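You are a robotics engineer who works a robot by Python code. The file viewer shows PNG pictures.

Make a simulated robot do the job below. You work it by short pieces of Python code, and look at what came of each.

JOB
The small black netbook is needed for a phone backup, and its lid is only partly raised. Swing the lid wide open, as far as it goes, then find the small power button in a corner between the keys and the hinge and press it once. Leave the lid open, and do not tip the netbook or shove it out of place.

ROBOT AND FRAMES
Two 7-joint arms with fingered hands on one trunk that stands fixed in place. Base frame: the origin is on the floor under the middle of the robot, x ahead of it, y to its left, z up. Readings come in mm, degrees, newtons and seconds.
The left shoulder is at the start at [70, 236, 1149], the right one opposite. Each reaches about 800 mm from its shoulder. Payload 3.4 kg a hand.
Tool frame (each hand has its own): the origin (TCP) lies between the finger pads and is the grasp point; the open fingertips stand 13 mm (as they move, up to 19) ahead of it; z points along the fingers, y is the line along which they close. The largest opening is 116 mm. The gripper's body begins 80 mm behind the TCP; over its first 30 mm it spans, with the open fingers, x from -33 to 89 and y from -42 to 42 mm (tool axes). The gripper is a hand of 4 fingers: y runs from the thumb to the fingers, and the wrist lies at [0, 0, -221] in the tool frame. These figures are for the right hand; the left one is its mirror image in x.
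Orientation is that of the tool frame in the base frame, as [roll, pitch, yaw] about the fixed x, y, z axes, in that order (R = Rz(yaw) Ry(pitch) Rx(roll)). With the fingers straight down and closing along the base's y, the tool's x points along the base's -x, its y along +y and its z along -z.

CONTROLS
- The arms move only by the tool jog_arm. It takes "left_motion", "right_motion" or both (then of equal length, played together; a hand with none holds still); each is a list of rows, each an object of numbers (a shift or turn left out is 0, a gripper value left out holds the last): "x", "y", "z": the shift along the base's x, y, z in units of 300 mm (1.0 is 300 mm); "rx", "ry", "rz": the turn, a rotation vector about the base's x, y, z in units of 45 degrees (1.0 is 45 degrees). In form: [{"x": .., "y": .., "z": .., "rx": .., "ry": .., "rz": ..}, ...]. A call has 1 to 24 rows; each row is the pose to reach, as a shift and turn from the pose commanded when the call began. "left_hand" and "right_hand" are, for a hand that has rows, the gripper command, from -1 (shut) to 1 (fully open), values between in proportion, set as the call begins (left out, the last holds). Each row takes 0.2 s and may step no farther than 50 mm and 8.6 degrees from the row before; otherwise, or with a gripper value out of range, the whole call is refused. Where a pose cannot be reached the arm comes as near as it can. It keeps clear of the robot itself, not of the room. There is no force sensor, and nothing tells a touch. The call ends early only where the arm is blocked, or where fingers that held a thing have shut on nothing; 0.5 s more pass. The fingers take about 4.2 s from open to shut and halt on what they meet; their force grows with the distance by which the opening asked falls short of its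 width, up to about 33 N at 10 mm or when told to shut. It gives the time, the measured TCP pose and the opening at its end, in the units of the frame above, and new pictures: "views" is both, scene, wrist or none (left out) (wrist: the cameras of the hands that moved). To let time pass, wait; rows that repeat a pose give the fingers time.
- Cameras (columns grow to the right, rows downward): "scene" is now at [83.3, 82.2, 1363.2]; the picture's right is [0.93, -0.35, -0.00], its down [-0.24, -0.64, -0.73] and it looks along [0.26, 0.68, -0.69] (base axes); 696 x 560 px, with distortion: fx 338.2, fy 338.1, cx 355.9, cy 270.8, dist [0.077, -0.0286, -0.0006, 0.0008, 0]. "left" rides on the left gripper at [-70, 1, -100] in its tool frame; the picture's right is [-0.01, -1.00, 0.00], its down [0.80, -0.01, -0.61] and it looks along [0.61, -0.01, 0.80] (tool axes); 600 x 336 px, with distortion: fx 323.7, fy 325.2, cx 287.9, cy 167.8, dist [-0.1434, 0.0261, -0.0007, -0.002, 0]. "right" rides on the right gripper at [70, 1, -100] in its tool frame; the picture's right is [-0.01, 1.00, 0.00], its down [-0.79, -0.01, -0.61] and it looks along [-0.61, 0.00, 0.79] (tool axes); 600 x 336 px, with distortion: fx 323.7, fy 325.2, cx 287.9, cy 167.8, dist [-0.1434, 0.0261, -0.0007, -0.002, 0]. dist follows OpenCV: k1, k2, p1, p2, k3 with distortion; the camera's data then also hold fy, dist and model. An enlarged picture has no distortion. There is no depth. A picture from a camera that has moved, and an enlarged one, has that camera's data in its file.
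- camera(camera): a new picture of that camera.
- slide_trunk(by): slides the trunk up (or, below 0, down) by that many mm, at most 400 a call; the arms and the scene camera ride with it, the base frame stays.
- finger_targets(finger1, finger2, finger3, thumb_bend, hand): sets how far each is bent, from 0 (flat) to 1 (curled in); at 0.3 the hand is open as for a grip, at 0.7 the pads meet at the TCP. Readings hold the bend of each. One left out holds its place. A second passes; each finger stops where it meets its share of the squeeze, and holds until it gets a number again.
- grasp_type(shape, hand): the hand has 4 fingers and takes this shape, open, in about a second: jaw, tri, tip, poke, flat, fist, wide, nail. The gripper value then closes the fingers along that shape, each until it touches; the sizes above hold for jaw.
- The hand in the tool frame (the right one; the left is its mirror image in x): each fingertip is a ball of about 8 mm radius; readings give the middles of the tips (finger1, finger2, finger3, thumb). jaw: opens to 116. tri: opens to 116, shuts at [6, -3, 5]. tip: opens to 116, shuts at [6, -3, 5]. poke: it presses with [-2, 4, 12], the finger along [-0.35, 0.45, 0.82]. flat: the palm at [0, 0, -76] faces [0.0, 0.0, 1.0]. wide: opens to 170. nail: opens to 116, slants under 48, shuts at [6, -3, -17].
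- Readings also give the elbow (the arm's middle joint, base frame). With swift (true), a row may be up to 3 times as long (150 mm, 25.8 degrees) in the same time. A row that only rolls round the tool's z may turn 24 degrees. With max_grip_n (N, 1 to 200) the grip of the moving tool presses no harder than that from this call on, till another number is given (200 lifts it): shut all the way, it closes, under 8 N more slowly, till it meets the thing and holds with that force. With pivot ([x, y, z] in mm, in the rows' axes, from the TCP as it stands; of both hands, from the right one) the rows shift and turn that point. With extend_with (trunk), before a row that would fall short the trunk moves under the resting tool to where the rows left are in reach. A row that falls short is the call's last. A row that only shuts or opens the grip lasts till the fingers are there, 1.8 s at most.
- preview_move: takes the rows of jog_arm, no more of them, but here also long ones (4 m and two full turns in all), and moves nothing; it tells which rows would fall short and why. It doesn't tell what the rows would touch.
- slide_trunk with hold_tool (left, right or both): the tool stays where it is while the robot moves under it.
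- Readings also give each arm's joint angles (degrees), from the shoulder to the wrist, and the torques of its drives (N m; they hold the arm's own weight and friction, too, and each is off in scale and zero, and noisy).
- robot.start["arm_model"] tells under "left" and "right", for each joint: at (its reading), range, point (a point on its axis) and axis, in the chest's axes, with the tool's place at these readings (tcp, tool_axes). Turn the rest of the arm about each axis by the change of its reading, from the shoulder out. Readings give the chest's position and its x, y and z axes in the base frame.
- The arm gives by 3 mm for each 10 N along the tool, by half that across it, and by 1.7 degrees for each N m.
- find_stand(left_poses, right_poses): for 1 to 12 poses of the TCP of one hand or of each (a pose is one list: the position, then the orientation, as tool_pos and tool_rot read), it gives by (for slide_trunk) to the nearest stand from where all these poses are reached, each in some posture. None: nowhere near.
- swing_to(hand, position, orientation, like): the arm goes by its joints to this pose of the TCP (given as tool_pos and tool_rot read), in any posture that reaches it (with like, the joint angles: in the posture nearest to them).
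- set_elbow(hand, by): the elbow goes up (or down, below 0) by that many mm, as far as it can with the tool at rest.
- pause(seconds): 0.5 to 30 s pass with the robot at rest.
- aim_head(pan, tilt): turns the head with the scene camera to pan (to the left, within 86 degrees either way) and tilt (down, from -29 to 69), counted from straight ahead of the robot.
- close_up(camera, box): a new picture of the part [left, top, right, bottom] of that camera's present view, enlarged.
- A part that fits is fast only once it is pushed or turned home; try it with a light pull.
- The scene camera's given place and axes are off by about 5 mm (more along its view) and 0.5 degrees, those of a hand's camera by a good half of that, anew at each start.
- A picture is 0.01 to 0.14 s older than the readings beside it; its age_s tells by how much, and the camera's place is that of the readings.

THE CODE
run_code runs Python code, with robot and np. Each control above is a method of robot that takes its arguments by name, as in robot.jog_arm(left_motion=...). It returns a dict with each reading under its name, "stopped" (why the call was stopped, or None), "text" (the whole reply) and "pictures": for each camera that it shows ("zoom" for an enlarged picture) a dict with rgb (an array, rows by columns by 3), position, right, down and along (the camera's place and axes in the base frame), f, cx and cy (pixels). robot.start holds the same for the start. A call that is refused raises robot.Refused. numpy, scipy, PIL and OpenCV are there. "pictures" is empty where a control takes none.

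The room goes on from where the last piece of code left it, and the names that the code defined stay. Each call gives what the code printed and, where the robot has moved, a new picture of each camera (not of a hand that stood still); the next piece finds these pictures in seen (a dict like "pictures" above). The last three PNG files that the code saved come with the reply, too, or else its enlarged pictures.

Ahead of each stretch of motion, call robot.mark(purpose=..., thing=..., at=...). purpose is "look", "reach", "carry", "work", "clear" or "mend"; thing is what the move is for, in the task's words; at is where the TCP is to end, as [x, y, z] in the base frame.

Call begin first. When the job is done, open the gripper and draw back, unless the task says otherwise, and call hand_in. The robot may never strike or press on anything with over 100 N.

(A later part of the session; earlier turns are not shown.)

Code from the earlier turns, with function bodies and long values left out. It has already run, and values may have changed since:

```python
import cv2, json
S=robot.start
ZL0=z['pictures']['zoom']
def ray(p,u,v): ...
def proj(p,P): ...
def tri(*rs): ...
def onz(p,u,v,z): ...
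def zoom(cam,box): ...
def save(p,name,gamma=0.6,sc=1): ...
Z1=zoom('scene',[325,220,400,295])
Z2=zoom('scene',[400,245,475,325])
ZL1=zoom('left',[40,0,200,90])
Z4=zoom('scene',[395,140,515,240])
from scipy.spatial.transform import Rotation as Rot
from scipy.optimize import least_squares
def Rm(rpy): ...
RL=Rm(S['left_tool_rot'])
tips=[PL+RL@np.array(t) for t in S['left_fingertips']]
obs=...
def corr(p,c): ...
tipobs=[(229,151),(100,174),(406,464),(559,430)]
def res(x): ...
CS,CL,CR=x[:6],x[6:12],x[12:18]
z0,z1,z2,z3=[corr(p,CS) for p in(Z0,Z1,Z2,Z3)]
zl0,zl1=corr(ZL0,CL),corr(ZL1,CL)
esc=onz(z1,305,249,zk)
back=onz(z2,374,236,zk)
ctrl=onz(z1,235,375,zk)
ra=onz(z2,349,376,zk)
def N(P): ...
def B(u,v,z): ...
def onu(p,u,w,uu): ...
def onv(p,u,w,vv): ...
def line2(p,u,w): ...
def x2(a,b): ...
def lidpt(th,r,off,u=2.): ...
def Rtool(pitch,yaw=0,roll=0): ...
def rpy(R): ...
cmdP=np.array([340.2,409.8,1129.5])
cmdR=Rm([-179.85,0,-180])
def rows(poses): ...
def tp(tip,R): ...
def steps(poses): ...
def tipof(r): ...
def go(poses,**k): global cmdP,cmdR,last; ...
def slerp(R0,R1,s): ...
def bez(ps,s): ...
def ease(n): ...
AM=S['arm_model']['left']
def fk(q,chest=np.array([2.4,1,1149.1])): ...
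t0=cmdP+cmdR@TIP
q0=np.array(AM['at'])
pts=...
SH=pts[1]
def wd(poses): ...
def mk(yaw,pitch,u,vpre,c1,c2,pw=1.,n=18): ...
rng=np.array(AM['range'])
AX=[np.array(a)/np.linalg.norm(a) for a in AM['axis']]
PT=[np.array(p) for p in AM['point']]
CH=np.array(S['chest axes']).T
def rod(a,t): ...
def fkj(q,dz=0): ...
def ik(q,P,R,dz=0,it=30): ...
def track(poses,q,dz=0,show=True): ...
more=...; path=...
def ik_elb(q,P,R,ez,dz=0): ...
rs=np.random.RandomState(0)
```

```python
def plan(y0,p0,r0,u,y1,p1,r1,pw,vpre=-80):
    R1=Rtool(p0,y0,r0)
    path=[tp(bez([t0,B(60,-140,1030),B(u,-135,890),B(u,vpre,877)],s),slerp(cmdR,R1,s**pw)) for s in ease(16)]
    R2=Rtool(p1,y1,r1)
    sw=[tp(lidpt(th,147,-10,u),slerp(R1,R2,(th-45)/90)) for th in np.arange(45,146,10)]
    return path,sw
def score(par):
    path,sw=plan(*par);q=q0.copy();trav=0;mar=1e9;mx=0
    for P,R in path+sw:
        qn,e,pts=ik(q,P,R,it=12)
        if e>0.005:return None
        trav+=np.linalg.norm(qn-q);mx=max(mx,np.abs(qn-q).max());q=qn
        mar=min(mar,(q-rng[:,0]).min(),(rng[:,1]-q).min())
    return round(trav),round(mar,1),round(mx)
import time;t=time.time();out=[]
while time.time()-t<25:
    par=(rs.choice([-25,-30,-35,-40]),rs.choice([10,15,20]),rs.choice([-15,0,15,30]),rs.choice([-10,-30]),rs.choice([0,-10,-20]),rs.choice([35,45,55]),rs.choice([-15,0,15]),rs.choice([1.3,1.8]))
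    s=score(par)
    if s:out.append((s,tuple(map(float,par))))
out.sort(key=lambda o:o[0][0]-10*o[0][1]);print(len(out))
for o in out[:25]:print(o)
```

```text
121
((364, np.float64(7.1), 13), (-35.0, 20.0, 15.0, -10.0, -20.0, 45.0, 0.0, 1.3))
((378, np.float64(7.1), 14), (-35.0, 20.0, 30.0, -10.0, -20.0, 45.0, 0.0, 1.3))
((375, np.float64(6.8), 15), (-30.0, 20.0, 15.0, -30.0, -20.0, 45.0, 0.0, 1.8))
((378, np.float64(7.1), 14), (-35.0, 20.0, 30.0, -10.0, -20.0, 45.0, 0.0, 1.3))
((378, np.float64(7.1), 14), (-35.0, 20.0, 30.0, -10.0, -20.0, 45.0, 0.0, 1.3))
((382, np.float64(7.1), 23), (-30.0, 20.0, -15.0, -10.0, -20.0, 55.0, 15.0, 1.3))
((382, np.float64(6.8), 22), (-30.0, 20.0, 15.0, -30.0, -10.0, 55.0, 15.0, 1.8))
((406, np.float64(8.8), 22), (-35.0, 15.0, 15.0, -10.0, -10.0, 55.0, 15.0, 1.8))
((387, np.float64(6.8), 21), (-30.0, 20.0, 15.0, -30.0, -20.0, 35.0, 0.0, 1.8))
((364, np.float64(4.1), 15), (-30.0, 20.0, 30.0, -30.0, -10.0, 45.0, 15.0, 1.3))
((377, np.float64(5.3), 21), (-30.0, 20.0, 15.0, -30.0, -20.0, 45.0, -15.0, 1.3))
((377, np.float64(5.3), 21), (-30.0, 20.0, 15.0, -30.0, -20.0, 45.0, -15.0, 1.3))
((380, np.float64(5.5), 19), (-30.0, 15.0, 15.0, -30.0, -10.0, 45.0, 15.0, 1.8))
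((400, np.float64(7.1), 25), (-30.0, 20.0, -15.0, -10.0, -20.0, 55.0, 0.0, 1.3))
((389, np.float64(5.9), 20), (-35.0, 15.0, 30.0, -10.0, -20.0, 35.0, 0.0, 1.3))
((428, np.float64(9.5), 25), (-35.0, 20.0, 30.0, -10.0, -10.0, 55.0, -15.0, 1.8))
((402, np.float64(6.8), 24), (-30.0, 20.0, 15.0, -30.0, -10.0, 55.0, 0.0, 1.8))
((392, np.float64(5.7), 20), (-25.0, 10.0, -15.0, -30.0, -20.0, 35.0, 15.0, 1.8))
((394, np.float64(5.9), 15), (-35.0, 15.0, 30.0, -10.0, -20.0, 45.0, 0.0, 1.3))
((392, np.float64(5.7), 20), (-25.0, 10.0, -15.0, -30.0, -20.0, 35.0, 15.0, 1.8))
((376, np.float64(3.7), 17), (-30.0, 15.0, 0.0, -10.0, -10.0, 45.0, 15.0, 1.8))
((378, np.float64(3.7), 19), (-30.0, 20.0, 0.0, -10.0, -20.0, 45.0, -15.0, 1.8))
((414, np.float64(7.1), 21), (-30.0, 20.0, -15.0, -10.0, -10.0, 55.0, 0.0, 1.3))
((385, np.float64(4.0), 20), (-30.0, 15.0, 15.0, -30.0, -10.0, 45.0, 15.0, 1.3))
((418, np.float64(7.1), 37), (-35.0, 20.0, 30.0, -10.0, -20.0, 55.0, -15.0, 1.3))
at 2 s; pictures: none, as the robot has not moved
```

```python
par=(-35,18,20,-10,-20,45,0,1.3)
path,sw=plan(*par,vpre=-85)
print(steps(path))
print([N(P).round().tolist() for P,R in path])
track(path+sw,q0)
print(robot.preview_move(left_motion=rows(path+[sw[i] for i in(0,2,4,6,8,9,10)]+[tp(B(-106,53,780),Rtool(62,-15))]))['text'])
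```

```text
[(10, 0.7), (15, 1.6), (20, 2.5), (23, 3.4), (26, 4.3), (28, 5.0), (29, 5.7), (29, 6.2), (27, 6.5), (24, 6.6), (20, 6.5), (17, 6.2), (13, 5.7), (10, 4.9), (7, 4.0), (5, 2.7)]
[[106.0, -178.0, 1121.0], [99.0, -173.0, 1108.0], [90.0, -168.0, 1092.0], [79.0, -162.0, 1072.0], [67.0, -157.0, 1049.0], [54.0, -151.0, 1024.0], [41.0, -145.0, 999.0], [28.0, -140.0, 974.0], [17.0, -134.0, 950.0], [7.0, -127.0, 929.0], [-1.0, -120.0, 912.0], [-7.0, -113.0, 898.0], [-11.0, -106.0, 888.0], [-13.0, -99.0, 882.0], [-14.0, -93.0, 878.0], [-14.0, -89.0, 876.0]]
1 [  24  113   -2  111  119 -103  109] 0.0 elb [-146. -333. 1260.] wr [ 104. -180. 1342.]
2 [  31  112   -9  113  116 -102  108] 0.0 elb [-155. -335. 1246.] wr [  94. -181. 1330.]
3 [ 41 112 -21 116 113 -98 106] 0.0 elb [-167. -346. 1237.] wr [  80. -184. 1313.]
4 [ 49 117 -32 120 111 -90 103] 0.0 elb [-180. -367. 1239.] wr [  62. -190. 1291.]
5 [ 54 122 -43 125 109 -81  99] 0.0 elb [-192. -392. 1242.] wr [  42. -198. 1265.]
6 [ 58 128 -53 129 105 -70  96] 0.0 elb [-201. -418. 1242.] wr [  19. -208. 1236.]
7 [ 62 133 -63 133 100 -59  93] 0.0 elb [-209. -443. 1240.] wr [  -5. -220. 1202.]
8 [ 64 137 -73 135  94 -47  90] 0.0 elb [-214. -464. 1236.] wr [ -29. -232. 1167.]
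9 [ 66 140 -84 136  88 -35  87] 0.0 elb [-217. -479. 1230.] wr [ -52. -243. 1130.]
10 [ 68 141 -94 135  81 -23  85] 0.0 elb [-220. -488. 1221.] wr [ -74. -252. 1093.]
11 [  70  140 -103  132   75  -12   83] 0.0 elb [-223. -491. 1208.] wr [ -92. -260. 1058.]
12 [  74  139 -111  128   70   -3   81] 0.0 elb [-226. -490. 1192.] wr [-107. -264. 1025.]
13 [  77  138 -118  124   68    6   79] 0.0 elb [-228. -485. 1179.] wr [-119. -266.  997.]
14 [  79  136 -123  120   66   14   78] 0.0 elb [-228. -478. 1168.] wr [-127. -265.  974.]
15 [  82  134 -126  117   65   19   77] 0.0 elb [-228. -471. 1158.] wr [-132. -264.  956.]
16 [  83  133 -129  115   64   23   77] 0.0 elb [-228. -466. 1151.] wr [-135. -262.  945.]
17 [  86  125 -129  107   65   23   80] 0.0 elb [-222. -432. 1142.] wr [-135. -222.  939.]
18 [  84  126 -122  108   68   15   83] 0.0 elb [-222. -430. 1148.] wr [-127. -204.  967.]
19 [  83  124 -116  108   71    8   87] 0.0 elb [-219. -422. 1152.] wr [-119. -184.  991.]
20 [  82  121 -111  106   73    1   90] 0.0 elb [-215. -408. 1155.] wr [-110. -159. 1012.]
21 [  78  117 -105  101   78   -3   92] 0.0 elb [-206. -386. 1162.] wr [-102. -133. 1029.]
22 [  75  112 -100   96   86   -8   90] 0.0 elb [-195. -364. 1165.] wr [ -94. -104. 1041.]
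23 [ 75 107 -98  89  91 -14  88] 0.0 elb [-182. -343. 1159.] wr [ -87.  -75. 1048.]
24 [ 76 101 -97  81  95 -19  87] 0.0 elb [-166. -320. 1151.] wr [ -80.  -46. 1051.]
25 [ 76  94 -97  71 100 -23  85] 0.0 elb [-145. -298. 1144.] wr [ -72.  -17. 1049.]
26 [ 76  87 -97  60 107 -27  81] 0.0 elb [-118. -276. 1135.] wr [ -66.   10. 1044.]
27 [ 74  78 -97  46 115 -31  76] 0.0 elb [ -84. -255. 1123.] wr [ -59.   36. 1034.]
every row is in reach
left fingertips at the last pose, as now bent (base frame): [[350.0, 741.0, 808.0], [322.0, 721.0, 792.0], [332.0, 702.0, 792.0], [353.0, 726.0, 781.0]]
at 2 s; pictures: scene
```

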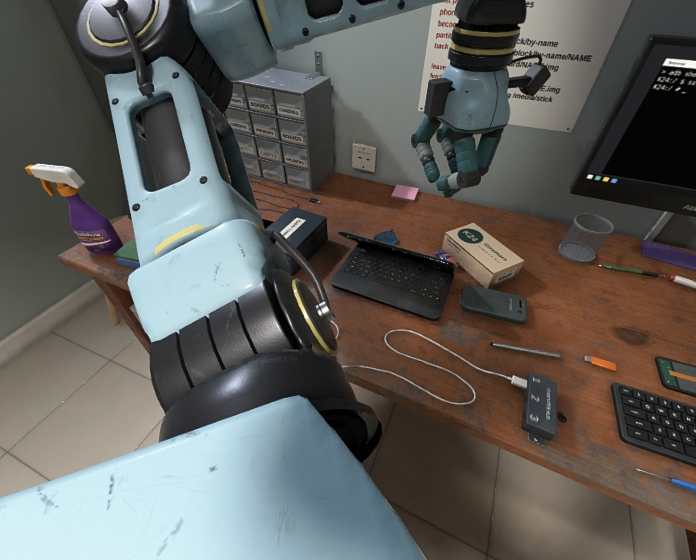

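```python
def mark(p,t,P):robot.mark(purpose=p,thing=t,at=[round(float(v),1) for v in P])
mark('reach','netbook lid',path[-1][0])
r=go(path,views='both')
P1=r['pictures']
Z6=zoom('scene',[310,200,490,345]);save(Z6,'a.png',0.7)
save(P1['left'],'b.png',0.7,2)
```

```text
stopped None t 5.8 tip [-11.2 -86.1 875.9] cmd tip [-10. -85. 877.] rot err 0.21
  q [86.2, 135.9, -129.2, 116.4, 59.7, 20.6, 79.3] tq [-2.45, 0.56, 5.0, 2.38, 0.1, 0.75, -0.13] elbow [-228.9 -480.1 1141.5] thumb [-0.9, 0.1, 6.2] chest [1.8, 2.5, 1148.9]
at 6 s; pictures: scene, left, a.png, b.png
```

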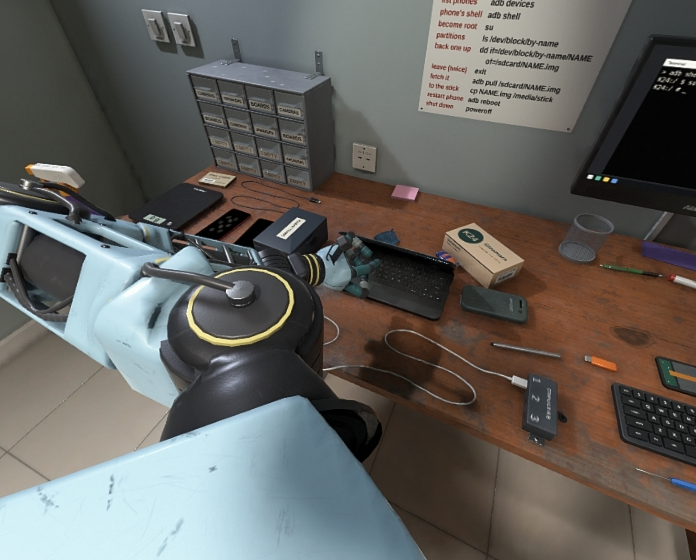

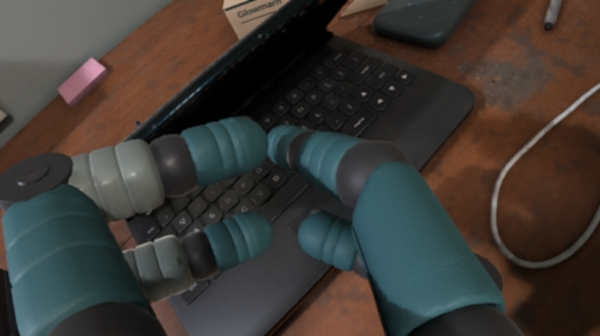

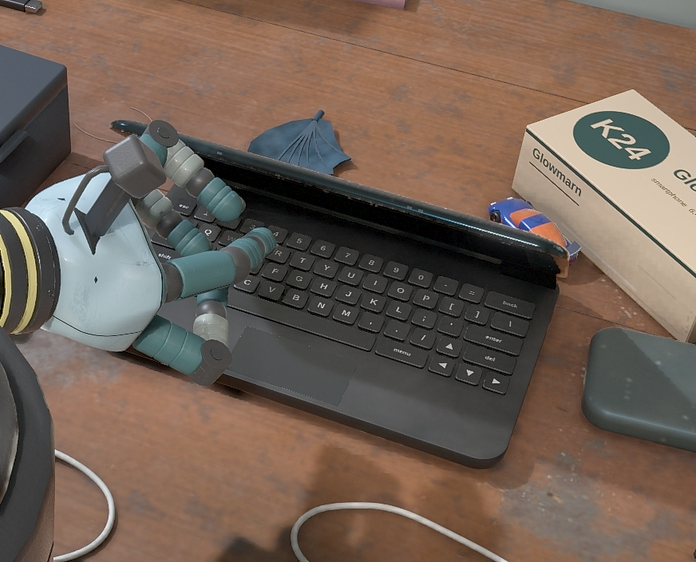

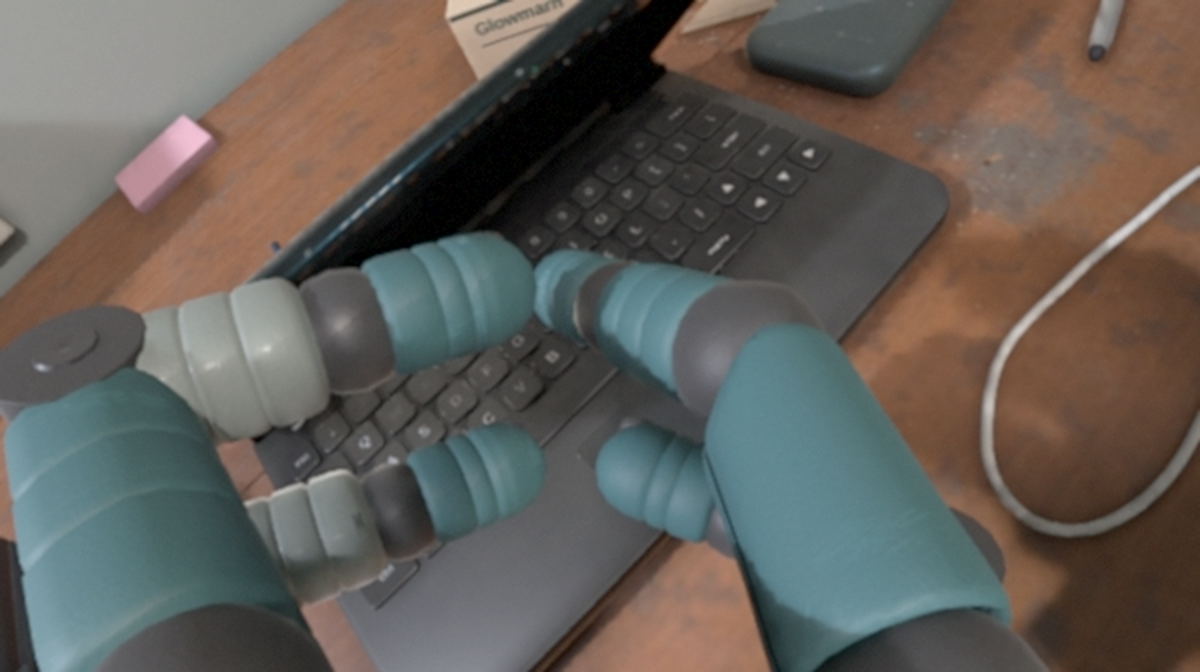

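```python
def corrL(p,r):
    # carry the hand camera's correction along with the tool
    Rt=Rm(r['left_tool_rot'])@RL.T
    return corr(p,np.concatenate([Rt@CL[:3],Rt@CL[3:]]))
z6=corr(Z6,CS);pl=corrL(P1['left'],r)
Rn=Rm(r['left_tool_rot']);Pn=np.array(r['left_tool_pos'])
def T(P):return (Rn.T@(P-Pn)).round(1)
print(r['left_fingertips'])
for n,a,b in[('k1',(160,137),(35,193)),('j1',(199,181),(174,165)),('t1',(231,207),(243,143)),('thumb',(263,240),(285,146)),('thumb j',(235,264),(372,176)),('t2',(197,245),(248,237)),('j2',(170,220),(202,255))]:
    P,e=tri(ray(z6,*a),ray(pl,*b));print(n,T(P),e)
for n,P in(('esc',esc),('back',back),('ctrl',ctrl),('ra',ra)):print(n,(2*proj(pl,P)).round())
print('ra',N(tri(ray(z6,495,381),ray(pl,404,76.3))[0]),N(ra))
print('lid edge',x2(line2(z1,540,210),line2(pl,225,80)),x2(line2(zl1,250,89),line2(pl,225,80)))
print([ (2*proj(pl,B(u,-45,888))).round().tolist() for u in(-40,0,40,80)])
```

```text
[[-19.6, 13.1, -21.3], [19.0, 11.9, -20.0], [20.3, -12.0, -21.1], [-0.9, 0.1, 6.2]]
k1 [-27.4  56.3 -52.8] [0.3, 0.3]
j1 [-24.6  29.  -39.1] [0.2, 0.2]
t1 [-20.3  14.1 -23.1] [0.4, 0.4]
thumb [-2.2  2.4  3. ] [0.3, 0.3]
thumb j [-19.9 -20.  -37.4] [0.4, 0.4]
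t2 [ 17.5  15.4 -24.7] [0.3, 0.3]
j2 [  7.2  26.8 -41.7] [0.4, 0.4]
esc [300. 467.]
back [673. 128.]
ctrl [382. 578.]
ra [803. 169.]
ra [118.7 -38.1 779.6] [118.2 -33.8 771.4]
lid edge [-58.9 899.6] [-45.6 890.5]
[[350.0, 257.0], [487.0, 139.0], [611.0, 37.0], [720.0, -48.0]]
at 6 s; pictures: none, as the robot has not moved
```

```python
r1=r
ZL2=zoom('left',[250,0,490,135]);save(ZL2,'a.png',0.6,2)
ZL3=zoom('left',[110,150,350,310]);save(ZL3,'b.png',0.6,2)
Z7=zoom('scene',[340,220,415,295]);save(Z7,'c.png',0.6)
print({a:b for a,b in Z7.items() if a!='rgb'})
```

```text
{'position': array([  82.2,   82.4, 1363. ]), 'right': array([ 9.349e-01, -3.548e-01, -6.000e-04]), 'down': array([-0.2435, -0.6404, -0.7284]), 'along': array([ 0.2581,  0.6812, -0.6851]), 'f': 2537.5, 'cx': 186.6, 'cy': 380.1, 'age_s': 0.108}
at 6 s; pictures: a.png, b.png, c.png
```

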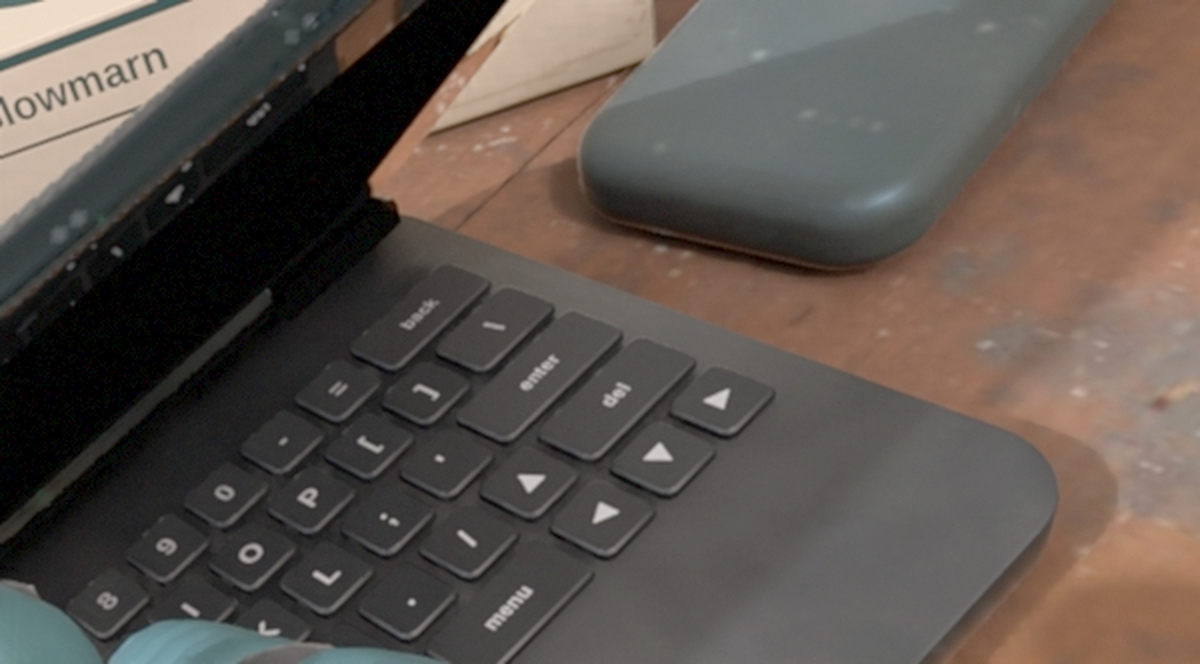

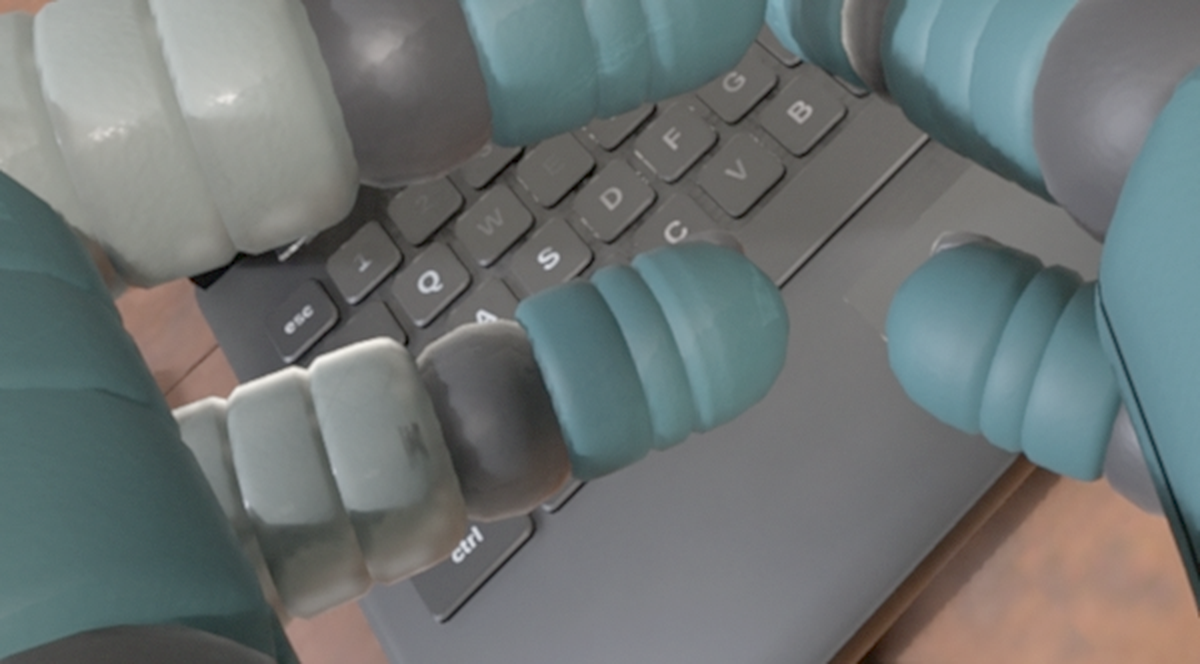

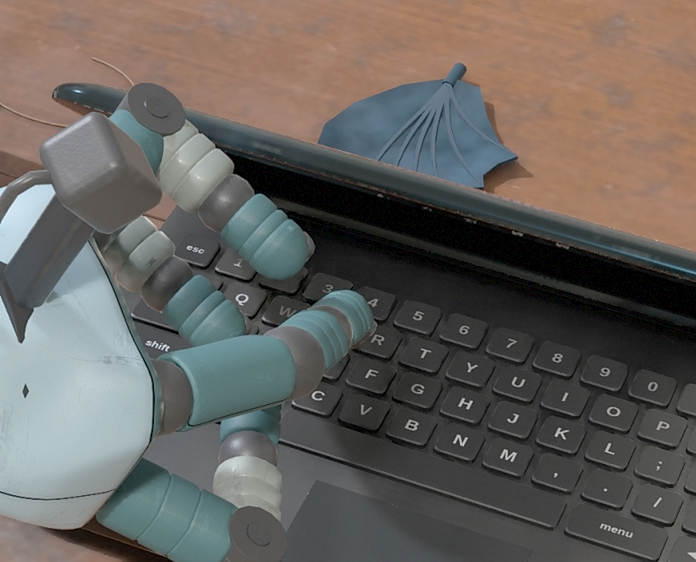

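```python
ZL0['Rt']=RL;ZL1['Rt']=RL;ZL2['Rt']=Rn;ZL3['Rt']=Rn
def add(k,*o):obs.setdefault(k,[]).extend(o)
add('ctrl',('l',ZL3,467/2,544/2));add('del',('l',ZL2,616/2,396/2));add('enter',('l',ZL2,539/2,373/2));add('back',('l',ZL2,419/2,315/2));add('bsl',('l',ZL2,494/2,326/2))
add('esc',('s',Z1,305,249),('l',ZL3,298/2,320/2));add('Q',('s',Z1,351,298),('l',ZL3,429/2,282/2));add('S',('s',Z1,389,346),('l',ZL3,548/2,258/2));add('B',('s',Z1,521,426),('l',ZL3,800/2,112/2))
add('menu',('s',Z2,179,322),('l',ZL2,508/2,608/2));add('O',('s',Z2,176,210),('l',ZL2,251/2,553/2));add('ra',('s',Z2,348,376),('l',ZL2,718/2,399/2))
keys=['ctrl','fn','alt','shift','del','enter','back','bsl','esc','Q','S','B','menu','O','ra']
known=[(Z4,u,w,t) for t,(u,w) in zip(tips,tipobs)]+[(Z7,283,252,Pn+Rn@np.array(r1['left_fingertips'][0])),(Z7,349,315,Pn+Rn@np.array(r1['left_fingertips'][3]))]
def cc(c,p,C):
    if c=='l':return corr(p,np.concatenate([p['Rt']@C['l'][:3],p['Rt']@C['l'][3:]]))
    return corr(p,C[c])
def fit():
    names=list(obs)
    def res(x):
        C={'s':x[:6],'l':x[6:12],'r':x[12:18]};r=[]
        for i,k in enumerate(names):
            P=x[18+3*i:21+3*i]
            for c,p,u,w in obs[k]:
                o,d=ray(cc(c,p,C),u,w); r+=list(np.cross(P-o,d)/(0.5+np.linalg.norm(P-o)/700))
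        for p,u,w,t in known:
            o,d=ray(corr(p,C['s']),u,w); r+=list(np.cross(t-o,d)/1.5)
        zs=np.array([x[20+3*names.index(k)] for k in keys]); r+=list((zs-zs.mean())/0.7)
        r+=list(x[:3]/5)+list(x[3:6]/0.5)+list(x[6:9]/3)+list(x[9:12]/0.35)+list(x[12:15]/3)+list(x[15:18]/0.35)
        return np.array(r)
    x0=np.concatenate([np.zeros(18)]+[tri(*[ray(p,u,w) for c,p,u,w in obs[k]])[0] for k in names])
    s=least_squares(res,x0);x=s.x
    print(s.cost,x[:18].reshape(3,6).round(2))
    return {'s':x[:6],'l':x[6:12],'r':x[12:18]},{k:x[18+3*i:21+3*i] for i,k in enumerate(names)}
C,PT3=fit()
for k in PT3:print(k,N(PT3[k]))
z1,z2,zl1,zl2=cc('s',Z1,C),cc('s',Z2,C),cc('l',ZL1,C),cc('l',ZL2,C)
print('edge',x2(line2(z1,540,210),line2(zl1,250,89)),x2(line2(zl1,250,89),line2(zl2,50,120)),x2(line2(zl1,250,89),line2(zl2,150,31)))
print('hinge R top',N(tri(ray(z2,457,192),ray(zl2,395/2,203/2))[0]),'hinge R foot',N(tri(ray(z2,456,208),ray(zl2,398/2,222/2))[0]),'lid root',N(tri(ray(z2,460,180),ray(zl2,368/2,182/2))[0]))
print('lid right side',[onu(zl2,a/2,b/2,134) for a,b in((368,182),(430,100),(505,0))])
print('lid left side',[onu(z1,a,b,-130) for a,b in((313,175),(240,137),(170,102))])
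```

```text
6.926957837600078 [[ 4.87  5.   -7.92 -0.52 -0.34 -0.17]
 [ 1.47 -1.12  0.    0.26  0.13  0.05]
 [ 0.03 -2.29  0.22 -0.14 -0.05 -0.11]]
ctrl [-104.6  -39.6  777.3]
fn [-84.1 -39.3 777.4]
alt [-63.7 -38.8 777.4]
shift [-100.6  -22.4  777.3]
del [113.7 -21.4 777.3]
enter [111.7  -4.4 777.3]
back [112.8  28.8 777.4]
bsl [117.3  12.2 777.4]
stytip [ 248.9 -102.2  766.8]
styend [371.6 -80.  773. ]
pbbtn [291.   -4.7 781.7]
pbdisp [290.7  19.8 781. ]
boxc [219.5  50.5 817.3]
boxc2 [276.3 125.2 818.6]
esc [-109.9   27.7  777.3]
Q [-84.6  11.  777.4]
S [-63.8  -5.5 777.3]
B [ -9.9 -22.2 777.3]
menu [ 64.5 -38.6 777.4]
O [ 47.5  12.  777.4]
ra [121.6 -38.  777.3]
edge [-49.6 891.6] [-49.9 892.9] [-50.1 893.7]
hinge R top [134.3  56.5 781.7] hinge R foot [135.5  57.7 774.6] lid root [133.9  62.3 784.2]
lid right side [array([134. ,  63. , 784.6]), array([134. ,  37.5, 810.4]), array([134. ,  13.5, 834.8])]
lid left side [array([-130. ,   79.9,  765.6]), array([-130. ,   18.7,  826.8]), array([-130. ,  -30.6,  875.6])]
at 6 s; pictures: none, as the robot has not moved
```

```python
HV,HZ=65.,779.5;LL=162
TIP=np.array([-1,0,6.])
def seg(a,b,r,n=6):return [(np.array(a)+(np.array(b)-np.array(a))*s,r) for s in np.linspace(0,1,n)]
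parts={'tip':[(TIP,8)],'thumb':seg([-6,-6,-6],[-20,-20,-37],8.5),'f1':seg([-19,13,-21],[-19,56,-53],9.5),'f2':seg([19,12,-20],[19,56,-53],9.5),'f3':seg([20,-12,-21],[19,-55,-25],11),'cam':[(np.array([-70,0,-100]),25)]}
def clr(P,R,th):
    t=np.radians(th);o={}
    for k,v in parts.items():
        m=1e9
        for p,rr in v:
            n=N(P+R@p);a=n[1]-HV;b=n[2]-HZ
            rad=-a*np.cos(t)+b*np.sin(t);off=a*np.sin(t)+b*np.cos(t)
            m=min(m,np.hypot(max(0,rad-LL),max(0,-off,off-9))-rr)
        o[k]=round(float(m),1)
    return o
Ra=Rtool(13,-25,18);Rb=Rtool(45,-15,0)
def lidpose(th):return tp(lidpt(th,149,-8,-2),slerp(Ra,Rb,(th-45)/90))
for th in(45,50,60,75,90,110,130,145):print(th,N(lidpt(th,149,-8,-2)),clr(*lidpose(th),th))
tnow=cmdP+cmdR@TIP
app=[tp(bez([tnow,B(-6,-65,873),lidpt(45,149,-18,-3),lidpt(45,149,-8,-2)],s),slerp(cmdR,Ra,s)) for s in(0.2,0.45,0.68,0.86,1)]
for p in app:print(N(p[0]+p[1]@TIP),clr(*p,45))
sw1=[lidpose(t) for t in(47,49.5,52,55,58)]
print(steps(app+sw1))
track(app+sw1+[lidpose(t) for t in range(65,146,10)],np.array(r1['left_joint angles']))
print(robot.preview_move(left_motion=rows(app+sw1+[lidpose(t) for t in range(65,146,10)]))['text'])
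```

```text
45 [ -2.  -46.  879.2] {'tip': -0.0, 'thumb': 4.9, 'f1': 8.2, 'f2': 13.7, 'f3': 30.8, 'cam': 87.6}
50 [ -2.  -36.9 888.5] {'tip': -0.0, 'thumb': 5.4, 'f1': 8.8, 'f2': 15.7, 'f3': 31.4, 'cam': 88.2}
60 [ -2.  -16.4 904.5] {'tip': -0.0, 'thumb': 6.7, 'f1': 10.3, 'f2': 19.2, 'f3': 32.3, 'cam': 89.7}
75 [ -2.   18.7 921.4] {'tip': -0.0, 'thumb': 8.4, 'f1': 12.9, 'f2': 22.1, 'f3': 32.8, 'cam': 91.9}
90 [ -2.   57.  928.5] {'tip': -0.0, 'thumb': 9.8, 'f1': 15.6, 'f2': 23.3, 'f3': 32.5, 'cam': 94.3}
110 [ -2.  108.4 922.3] {'tip': 0.1, 'thumb': 11.3, 'f1': 19.3, 'f2': 23.6, 'f3': 30.3, 'cam': 97.6}
130 [ -2.  154.6 898.8] {'tip': 0.0, 'thumb': 12.3, 'f1': 22.9, 'f2': 22.1, 'f3': 26.6, 'cam': 100.9}
145 [ -2.  182.5 871.5] {'tip': -0.0, 'thumb': 12.8, 'f1': 25.5, 'f2': 19.9, 'f3': 22.8, 'cam': 103.4}
[ -8.  -73.6 874.2] {'tip': 23.2, 'thumb': 31.0, 'f1': 28.6, 'f2': 29.5, 'f3': 53.1, 'cam': 103.7}
[ -5.4 -62.5 873.7] {'tip': 15.5, 'thumb': 21.2, 'f1': 18.7, 'f2': 22.7, 'f3': 45.2, 'cam': 95.4}
[ -3.6 -54.4 874.6] {'tip': 9.2, 'thumb': 14.0, 'f1': 12.1, 'f2': 18.3, 'f3': 39.1, 'cam': 90.3}
[ -2.5 -49.3 876.7] {'tip': 4.1, 'thumb': 8.8, 'f1': 8.9, 'f2': 15.6, 'f3': 34.5, 'cam': 88.1}
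[ -2.  -46.  879.2] {'tip': -0.0, 'thumb': 4.9, 'f1': 8.2, 'f2': 13.7, 'f3': 30.8, 'cam': 87.6}
[(11, 2.4), (11, 3.0), (8, 2.7), (5, 2.1), (4, 1.7), (5, 0.9), (7, 1.1), (7, 1.1), (8, 1.3), (8, 1.3)]
1 [  92  135 -132  114   62   18   76] 0.0 elb [-228. -478. 1123.] wr [-127. -256.  940.]
2 [ 100  137 -134  114   65   14   71] 0.0 elb [-224. -486. 1097.] wr [-117. -251.  934.]
3 [ 107  141 -136  114   67   10   66] 0.0 elb [-218. -496. 1070.] wr [-108. -248.  931.]
4 [ 113  145 -137  114   68    6   62] 0.0 elb [-210. -507. 1047.] wr [-101. -247.  930.]
5 [ 118  147 -137  115   70    3   57] 0.043 elb [-201. -511. 1028.] wr [ -93. -243.  932.]
6 [ 120  147 -136  115   67   -2   59] 0.109 elb [-198. -507. 1021.] wr [ -87. -234.  943.]
7 [ 122  147 -134  116   58   -5   68] 0.122 elb [-196. -504. 1017.] wr [ -84. -228.  952.]
8 [ 122  147 -133  116   50   -7   77] 0.089 elb [-195. -504. 1017.] wr [ -85. -226.  958.]
9 [ 122  147 -132  116   47   -9   83] 0.044 elb [-195. -503. 1016.] wr [ -86. -224.  963.]
10 [ 123  147 -131  116   46  -12   85] 0.007 elb [-194. -502. 1014.] wr [ -87. -220.  969.]
11 [ 126  145 -130  115   47  -19   87] 0.0 elb [-192. -487. 1011.] wr [ -83. -204.  988.]
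12 [ 130  140 -128  113   48  -27   91] 0.0 elb [-189. -460. 1011.] wr [ -76. -177. 1011.]
13 [ 133  134 -128  108   49  -33   94] 0.0 elb [-186. -429. 1016.] wr [ -70. -148. 1029.]
14 [ 137  128 -130  102   51  -37   97] 0.0 elb [-181. -398. 1027.] wr [ -64. -116. 1043.]
15 [ 141  120 -134   94   54  -39   99] 0.0 elb [-173. -367. 1043.] wr [ -58.  -84. 1052.]
16 [ 145  112 -141   85   60  -39  101] 0.0 elb [-162. -337. 1064.] wr [ -53.  -52. 1056.]
17 [ 137   98 -147   75   74  -31  106] 0.001 elb [-148. -303. 1117.] wr [ -48.  -21. 1056.]
18 [ 122   84 -147   63   98  -24  100] 0.001 elb [-112. -271. 1152.] wr [ -44.    9. 1051.]
19 [ 105   73 -142   48  125  -25   85] 0.0 elb [ -70. -246. 1152.] wr [ -40.   36. 1042.]
every row is in reach
left fingertips at the last pose, as now bent (base frame): [[508.0, 752.0, 904.0], [485.0, 736.0, 879.0], [497.0, 716.0, 879.0], [519.0, 743.0, 872.0]]
at 6 s; pictures: scene
```

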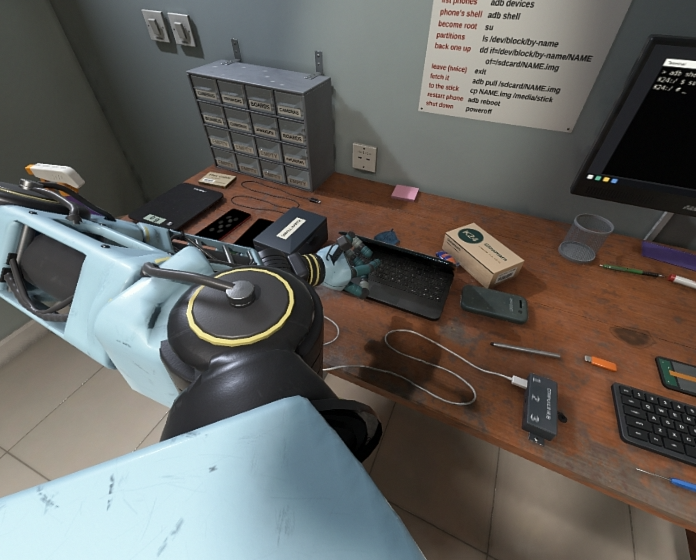

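```python
Ra=Rtool(15,-34,20);Rb=Rtool(45,-20,0)
UU=-4
def lidpose(th):return tp(lidpt(th,149,-8,UU),slerp(Ra,Rb,(th-45)/90))
for th in(45,50,60,75,90,110,130,145):print(th,clr(*lidpose(th),th))
app=[tp(bez([tnow,B(-7,-65,873),lidpt(45,149,-18,UU),lidpt(45,149,-8,UU)],s),slerp(cmdR,Ra,s)) for s in(0.2,0.45,0.68,0.86,1)]
for p in app:print(N(p[0]+p[1]@TIP),clr(*p,45))
sw1=[lidpose(t) for t in(47,49,51,53)]
track(app+sw1+[lidpose(t) for t in range(65,146,10)],np.array(r1['left_joint angles']))
print(robot.preview_move(left_motion=rows(app+sw1+[lidpose(t) for t in range(65,146,10)]))['text'])
BOX=[385,250,465,325]
REF=zoom('scene',BOX);save(REF,'a.png')
```

```text
45 {'tip': -0.0, 'thumb': 4.8, 'f1': 6.7, 'f2': 0.9, 'f3': 28.8, 'cam': 85.3}
50 {'tip': -0.0, 'thumb': 5.5, 'f1': 7.4, 'f2': 3.6, 'f3': 29.6, 'cam': 86.1}
60 {'tip': -0.0, 'thumb': 6.8, 'f1': 8.8, 'f2': 8.8, 'f3': 30.8, 'cam': 87.9}
75 {'tip': -0.0, 'thumb': 8.6, 'f1': 11.4, 'f2': 16.0, 'f3': 31.8, 'cam': 90.7}
90 {'tip': -0.0, 'thumb': 10.1, 'f1': 14.3, 'f2': 20.0, 'f3': 31.8, 'cam': 93.5}
110 {'tip': 0.1, 'thumb': 11.6, 'f1': 18.4, 'f2': 21.2, 'f3': 30.2, 'cam': 97.0}
130 {'tip': 0.0, 'thumb': 12.6, 'f1': 22.3, 'f2': 20.6, 'f3': 26.6, 'cam': 100.7}
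145 {'tip': -0.0, 'thumb': 13.0, 'f1': 25.0, 'f2': 19.0, 'f3': 22.9, 'cam': 103.2}
[ -8.5 -73.6 874.2] {'tip': 23.2, 'thumb': 31.0, 'f1': 28.0, 'f2': 26.8, 'f3': 52.6, 'cam': 103.0}
[ -6.3 -62.5 873.7] {'tip': 15.5, 'thumb': 21.2, 'f1': 17.4, 'f2': 16.4, 'f3': 44.2, 'cam': 94.0}
[ -4.8 -54.4 874.6] {'tip': 9.2, 'thumb': 13.9, 'f1': 10.5, 'f2': 8.8, 'f3': 37.7, 'cam': 88.4}
[ -4.2 -49.3 876.7] {'tip': 4.1, 'thumb': 8.8, 'f1': 7.3, 'f2': 3.9, 'f3': 32.8, 'cam': 86.0}
[ -4.  -46.  879.2] {'tip': -0.0, 'thumb': 4.8, 'f1': 6.7, 'f2': 0.9, 'f3': 28.8, 'cam': 85.3}
1 [  88  133 -130  113   60   21   80] 0.0 elb [-228. -467. 1135.] wr [-133. -252.  941.]
2 [  91  131 -131  111   61   21   79] 0.0 elb [-226. -460. 1128.] wr [-130. -242.  938.]
3 [  92  130 -132  110   61   21   79] 0.001 elb [-225. -455. 1124.] wr [-128. -235.  936.]
4 [  93  130 -132  109   62   21   79] 0.0 elb [-225. -452. 1122.] wr [-128. -231.  936.]
5 [  93  130 -132  109   62   21   79] 0.0 elb [-224. -451. 1121.] wr [-127. -228.  937.]
6 [  93  130 -130  109   63   19   80] 0.001 elb [-224. -451. 1122.] wr [-126. -225.  943.]
7 [  93  130 -129  110   63   17   80] 0.001 elb [-225. -451. 1123.] wr [-124. -222.  949.]
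8 [  93  130 -128  110   64   16   80] 0.001 elb [-224. -451. 1124.] wr [-122. -218.  955.]
9 [  93  130 -126  110   65   14   81] 0.001 elb [-224. -450. 1125.] wr [-121. -214.  961.]
10 [  94  128 -120  110   69    3   83] 0.0 elb [-223. -440. 1124.] wr [-111. -188.  993.]
11 [  98  126 -118  107   71   -6   85] 0.0 elb [-219. -426. 1117.] wr [-103. -163. 1015.]
12 [ 101  121 -116  103   72  -13   88] 0.0 elb [-212. -406. 1113.] wr [ -95. -136. 1032.]
13 [ 102  116 -115   97   75  -18   91] 0.0 elb [-202. -380. 1117.] wr [ -87. -106. 1046.]
14 [ 103  109 -115   90   79  -22   91] 0.0 elb [-188. -353. 1122.] wr [ -80.  -76. 1054.]
15 [ 104  102 -117   82   85  -25   91] 0.0 elb [-169. -326. 1129.] wr [ -73.  -46. 1057.]
16 [ 104   94 -120   72   94  -26   88] 0.001 elb [-146. -299. 1136.] wr [ -66.  -16. 1056.]
17 [ 101   85 -124   60  108  -26   82] 0.0 elb [-114. -272. 1142.] wr [ -59.   13. 1051.]
18 [  93   76 -124   45  126  -29   74] 0.0 elb [ -75. -249. 1138.] wr [ -53.   39. 1041.]
every row is in reach
left fingertips at the last pose, as now bent (base frame): [[507.0, 755.0, 904.0], [483.0, 740.0, 879.0], [494.0, 719.0, 879.0], [517.0, 744.0, 872.0]]
at 6 s; pictures: scene, a.png
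```

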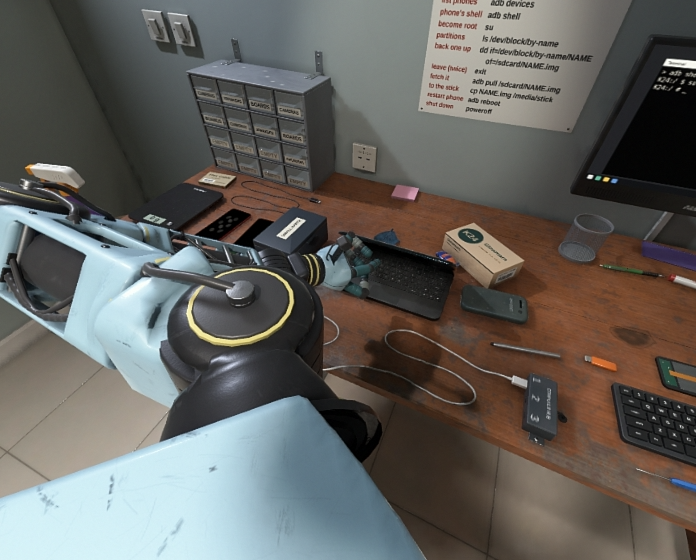

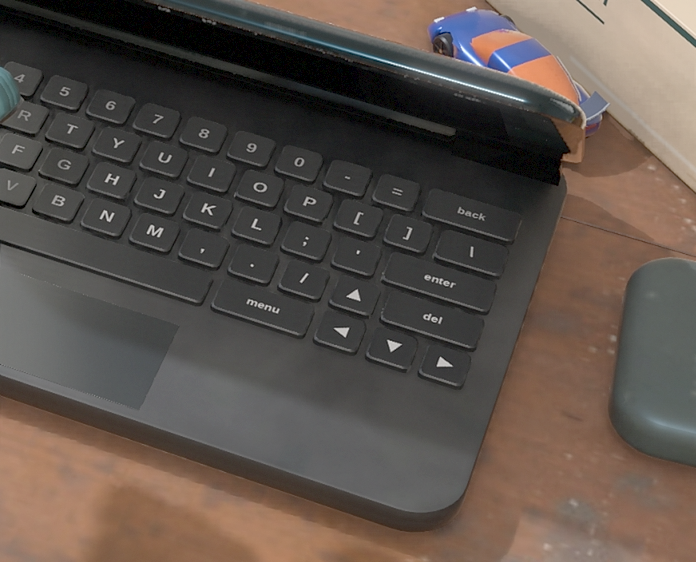

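```python
Ra=Rtool(16,-31,24)
print(clr(*lidpose(45),45))
app=[tp(bez([tnow,B(-7,-65,873),lidpt(45,149,-18,UU),lidpt(45,149,-8,UU)],s),slerp(cmdR,Ra,s)) for s in(0.2,0.45,0.68,0.86,1)]
sw1=[lidpose(t) for t in(47,49,51,53)]
def hp(p):
    g=np.log(cv2.cvtColor(p['rgb'],cv2.COLOR_RGB2GRAY).astype(np.float32)+15);return cv2.GaussianBlur(g,(0,0),1.2)-cv2.GaussianBlur(g,(0,0),6)
def shift(a,b,box,m=25):
    x0,y0,x1,y1=box;A=hp(a)[y0:y1,x0:x1];Bm=cv2.copyMakeBorder(hp(b),m,m,m,m,cv2.BORDER_CONSTANT)[y0:y1+2*m,x0:x1+2*m]
    c=cv2.matchTemplate(Bm,A,cv2.TM_CCOEFF_NORMED);j,i=np.unravel_index(c.argmax(),c.shape)
    def sub(l,m_,r_):return 0.5*(l-r_)/(l-2*m_+r_)
    dx=sub(*c[j,i-1:i+2]) if 0<i<2*m else 0;dy=sub(*c[j-1:j+2,i]) if 0<j<2*m else 0
    return np.array([i-m+dx,j-m+dy]),float(c.max())
def basemove():
    z=zoom('scene',BOX)
    s0,c0=shift(REF,z,(560,250,680,480));s1,c1=shift(REF,z,(230,270,480,390));s2,c2=shift(REF,z,(280,165,520,240))
    print('static',s0.round(1),round(c0,2),'front keys',(s1-s0).round(1),round(c1,2),'back keys',(s2-s0).round(1),round(c2,2),'(px, 0.33 mm each)')
    return z,s1-s0
pv=robot.preview_move(left_motion=rows(app+sw1+[lidpose(t) for t in range(65,146,10)]))['text'];print(pv)
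if pv.startswith('every'):
    mark('work','netbook lid',sw1[-1][0])
    r=go(app+sw1)
    z,s=basemove();save(z,'a.png')
    Z8=zoom('scene',[310,180,490,325]);save(Z8,'b.png',0.7)
```

```text
{'tip': -0.0, 'thumb': 5.1, 'f1': 8.0, 'f2': 3.6, 'f3': 28.7, 'cam': 87.1}
every row is in reach
left fingertips at the last pose, as now bent (base frame): [[507.0, 755.0, 904.0], [483.0, 740.0, 879.0], [494.0, 719.0, 879.0], [517.0, 744.0, 872.0]]
stopped None t 8.1 tip [ -3.5 -33.5 893.9] cmd tip [ -4.  -31.1 893.7] rot err 0.27
  q [102.5, 136.8, -128.1, 114.4, 67.0, 3.7, 69.1] tq [-0.29, -2.7, 7.07, 2.88, 0.07, 1.42, -0.17] elbow [-225.3 -477.7 1090. ] thumb [-0.9, 0.1, 6.2] chest [1.8, 2.5, 1148.8]
static [0.2 0. ] 0.96 front keys [ 0.  -0.1] 0.97 back keys [-0.1  0.1] 0.9 (px, 0.33 mm each)
at 8 s; pictures: scene, left, a.png, b.png
```

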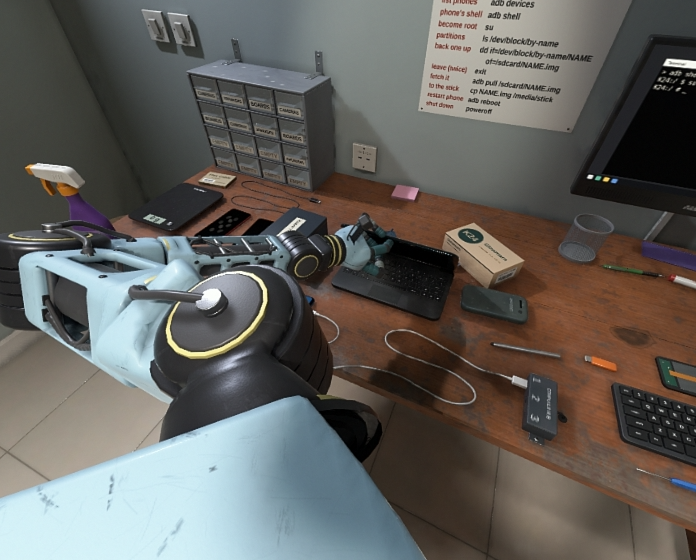

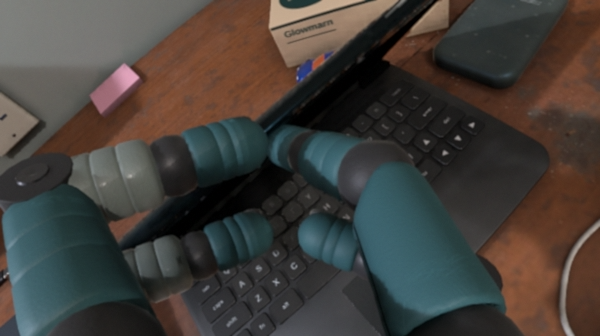

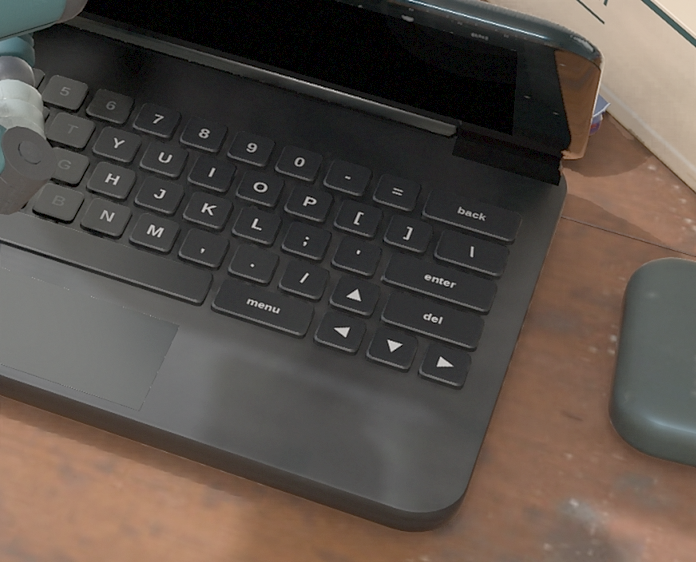

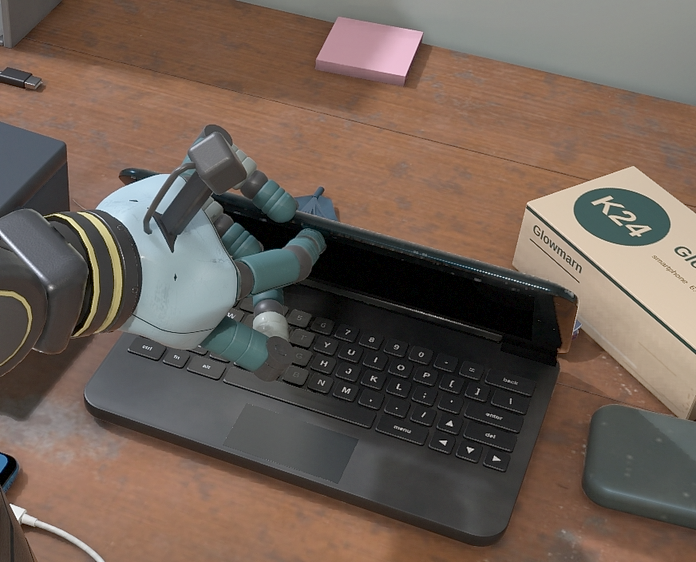

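```python
Z9=zoom('scene',[360,215,440,280]);save(Z9,'a.png',0.55)
ZL4=zoom('left',[200,20,400,200]);ZL4['Rt']=Rm(r['left_tool_rot']);save(ZL4,'b.png',0.55,2)
z9,zl4=cc('s',Z9,C),cc('l',ZL4,C)
for th in(50,53):print(th,[proj(z9,lidpt(th,162,0,u)).round().tolist() for u in(0,40,80)],[(2*proj(zl4,lidpt(th,162,0,u))).round().tolist() for u in(0,20,40)])
print(proj(z9,tipof(r)),2*proj(zl4,tipof(r)))
```

```text
50 [[276.0, 226.0], [431.0, 270.0], [592.0, 315.0]] [[557.0, 395.0], [705.0, 269.0], [848.0, 146.0]]
53 [[287.0, 194.0], [442.0, 237.0], [603.0, 282.0]] [[501.0, 331.0], [650.0, 205.0], [794.0, 83.0]]
[267.48031084 239.39037186] [533.92049362 444.98433548]
at 8 s; pictures: a.png, b.png
```

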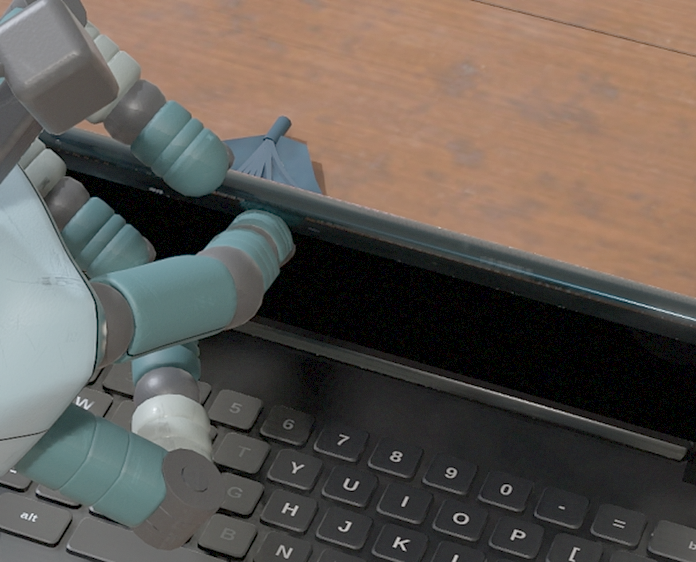

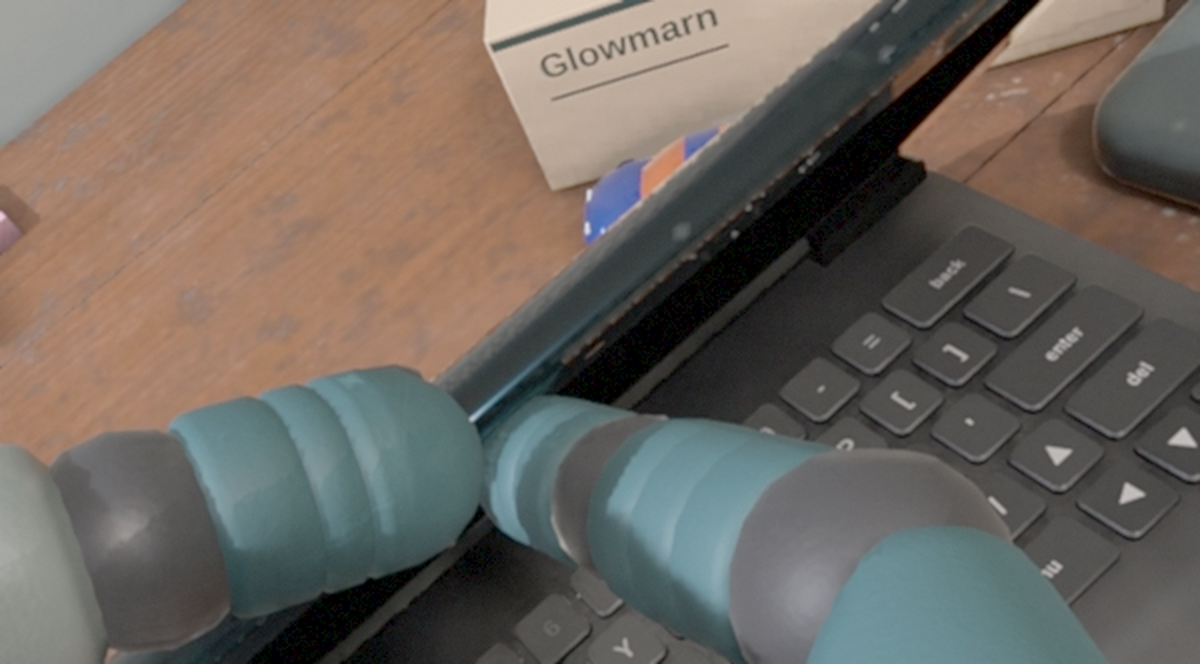

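```python
def arc(a,b,n):return [lidpose(a+(b-a)*s) for s in ease(n)]
mark('work','netbook lid',lidpose(106)[0])
r=go(arc(53,75,7));z,s=basemove()
TH=75
if np.linalg.norm(s)<2:
    r=go(arc(75,106,10));z,s=basemove();TH=106
save(z,'a.png')
Z8=zoom('scene',[310,160,510,325]);save(Z8,'b.png',0.7)
```

```text
stopped None t 10.0 tip [ -4.8  17.4 922.3] cmd tip [ -4.   18.7 921.4] rot err 0.3
  q [118.6, 134.7, -123.5, 110.6, 64.4, -20.9, 77.0] tq [1.16, -6.06, 7.19, 2.85, -0.15, 1.38, -0.1] elbow [-208.4 -452.1 1048.4] thumb [-0.9, 0.1, 6.2] chest [1.5, 1.8, 1149.0]
static [-0.7  1.4] 0.9 front keys [-0.3 -0.2] 0.92 back keys [-0.3 -0. ] 0.9 (px, 0.33 mm each)
stopped None t 12.6 tip [ -6.9  96.4 926.6] cmd tip [ -4.   98.4 924.9] rot err 0.41
  q [126.5, 115.2, -126.7, 92.2, 68.2, -33.2, 90.4] tq [3.39, -8.25, 6.62, 1.96, -0.06, 0.85, -0.15] elbow [-186.  -364.4 1078.4] thumb [-1.4, 1.3, 6.6] chest [1.4, 2.1, 1148.1]
static [-0.6  0.1] 0.87 front keys [ 0.  -0.3] 0.92 back keys [ 0.1 -0.4] 0.9 (px, 0.33 mm each)
at 13 s; pictures: scene, left, a.png, b.png
```

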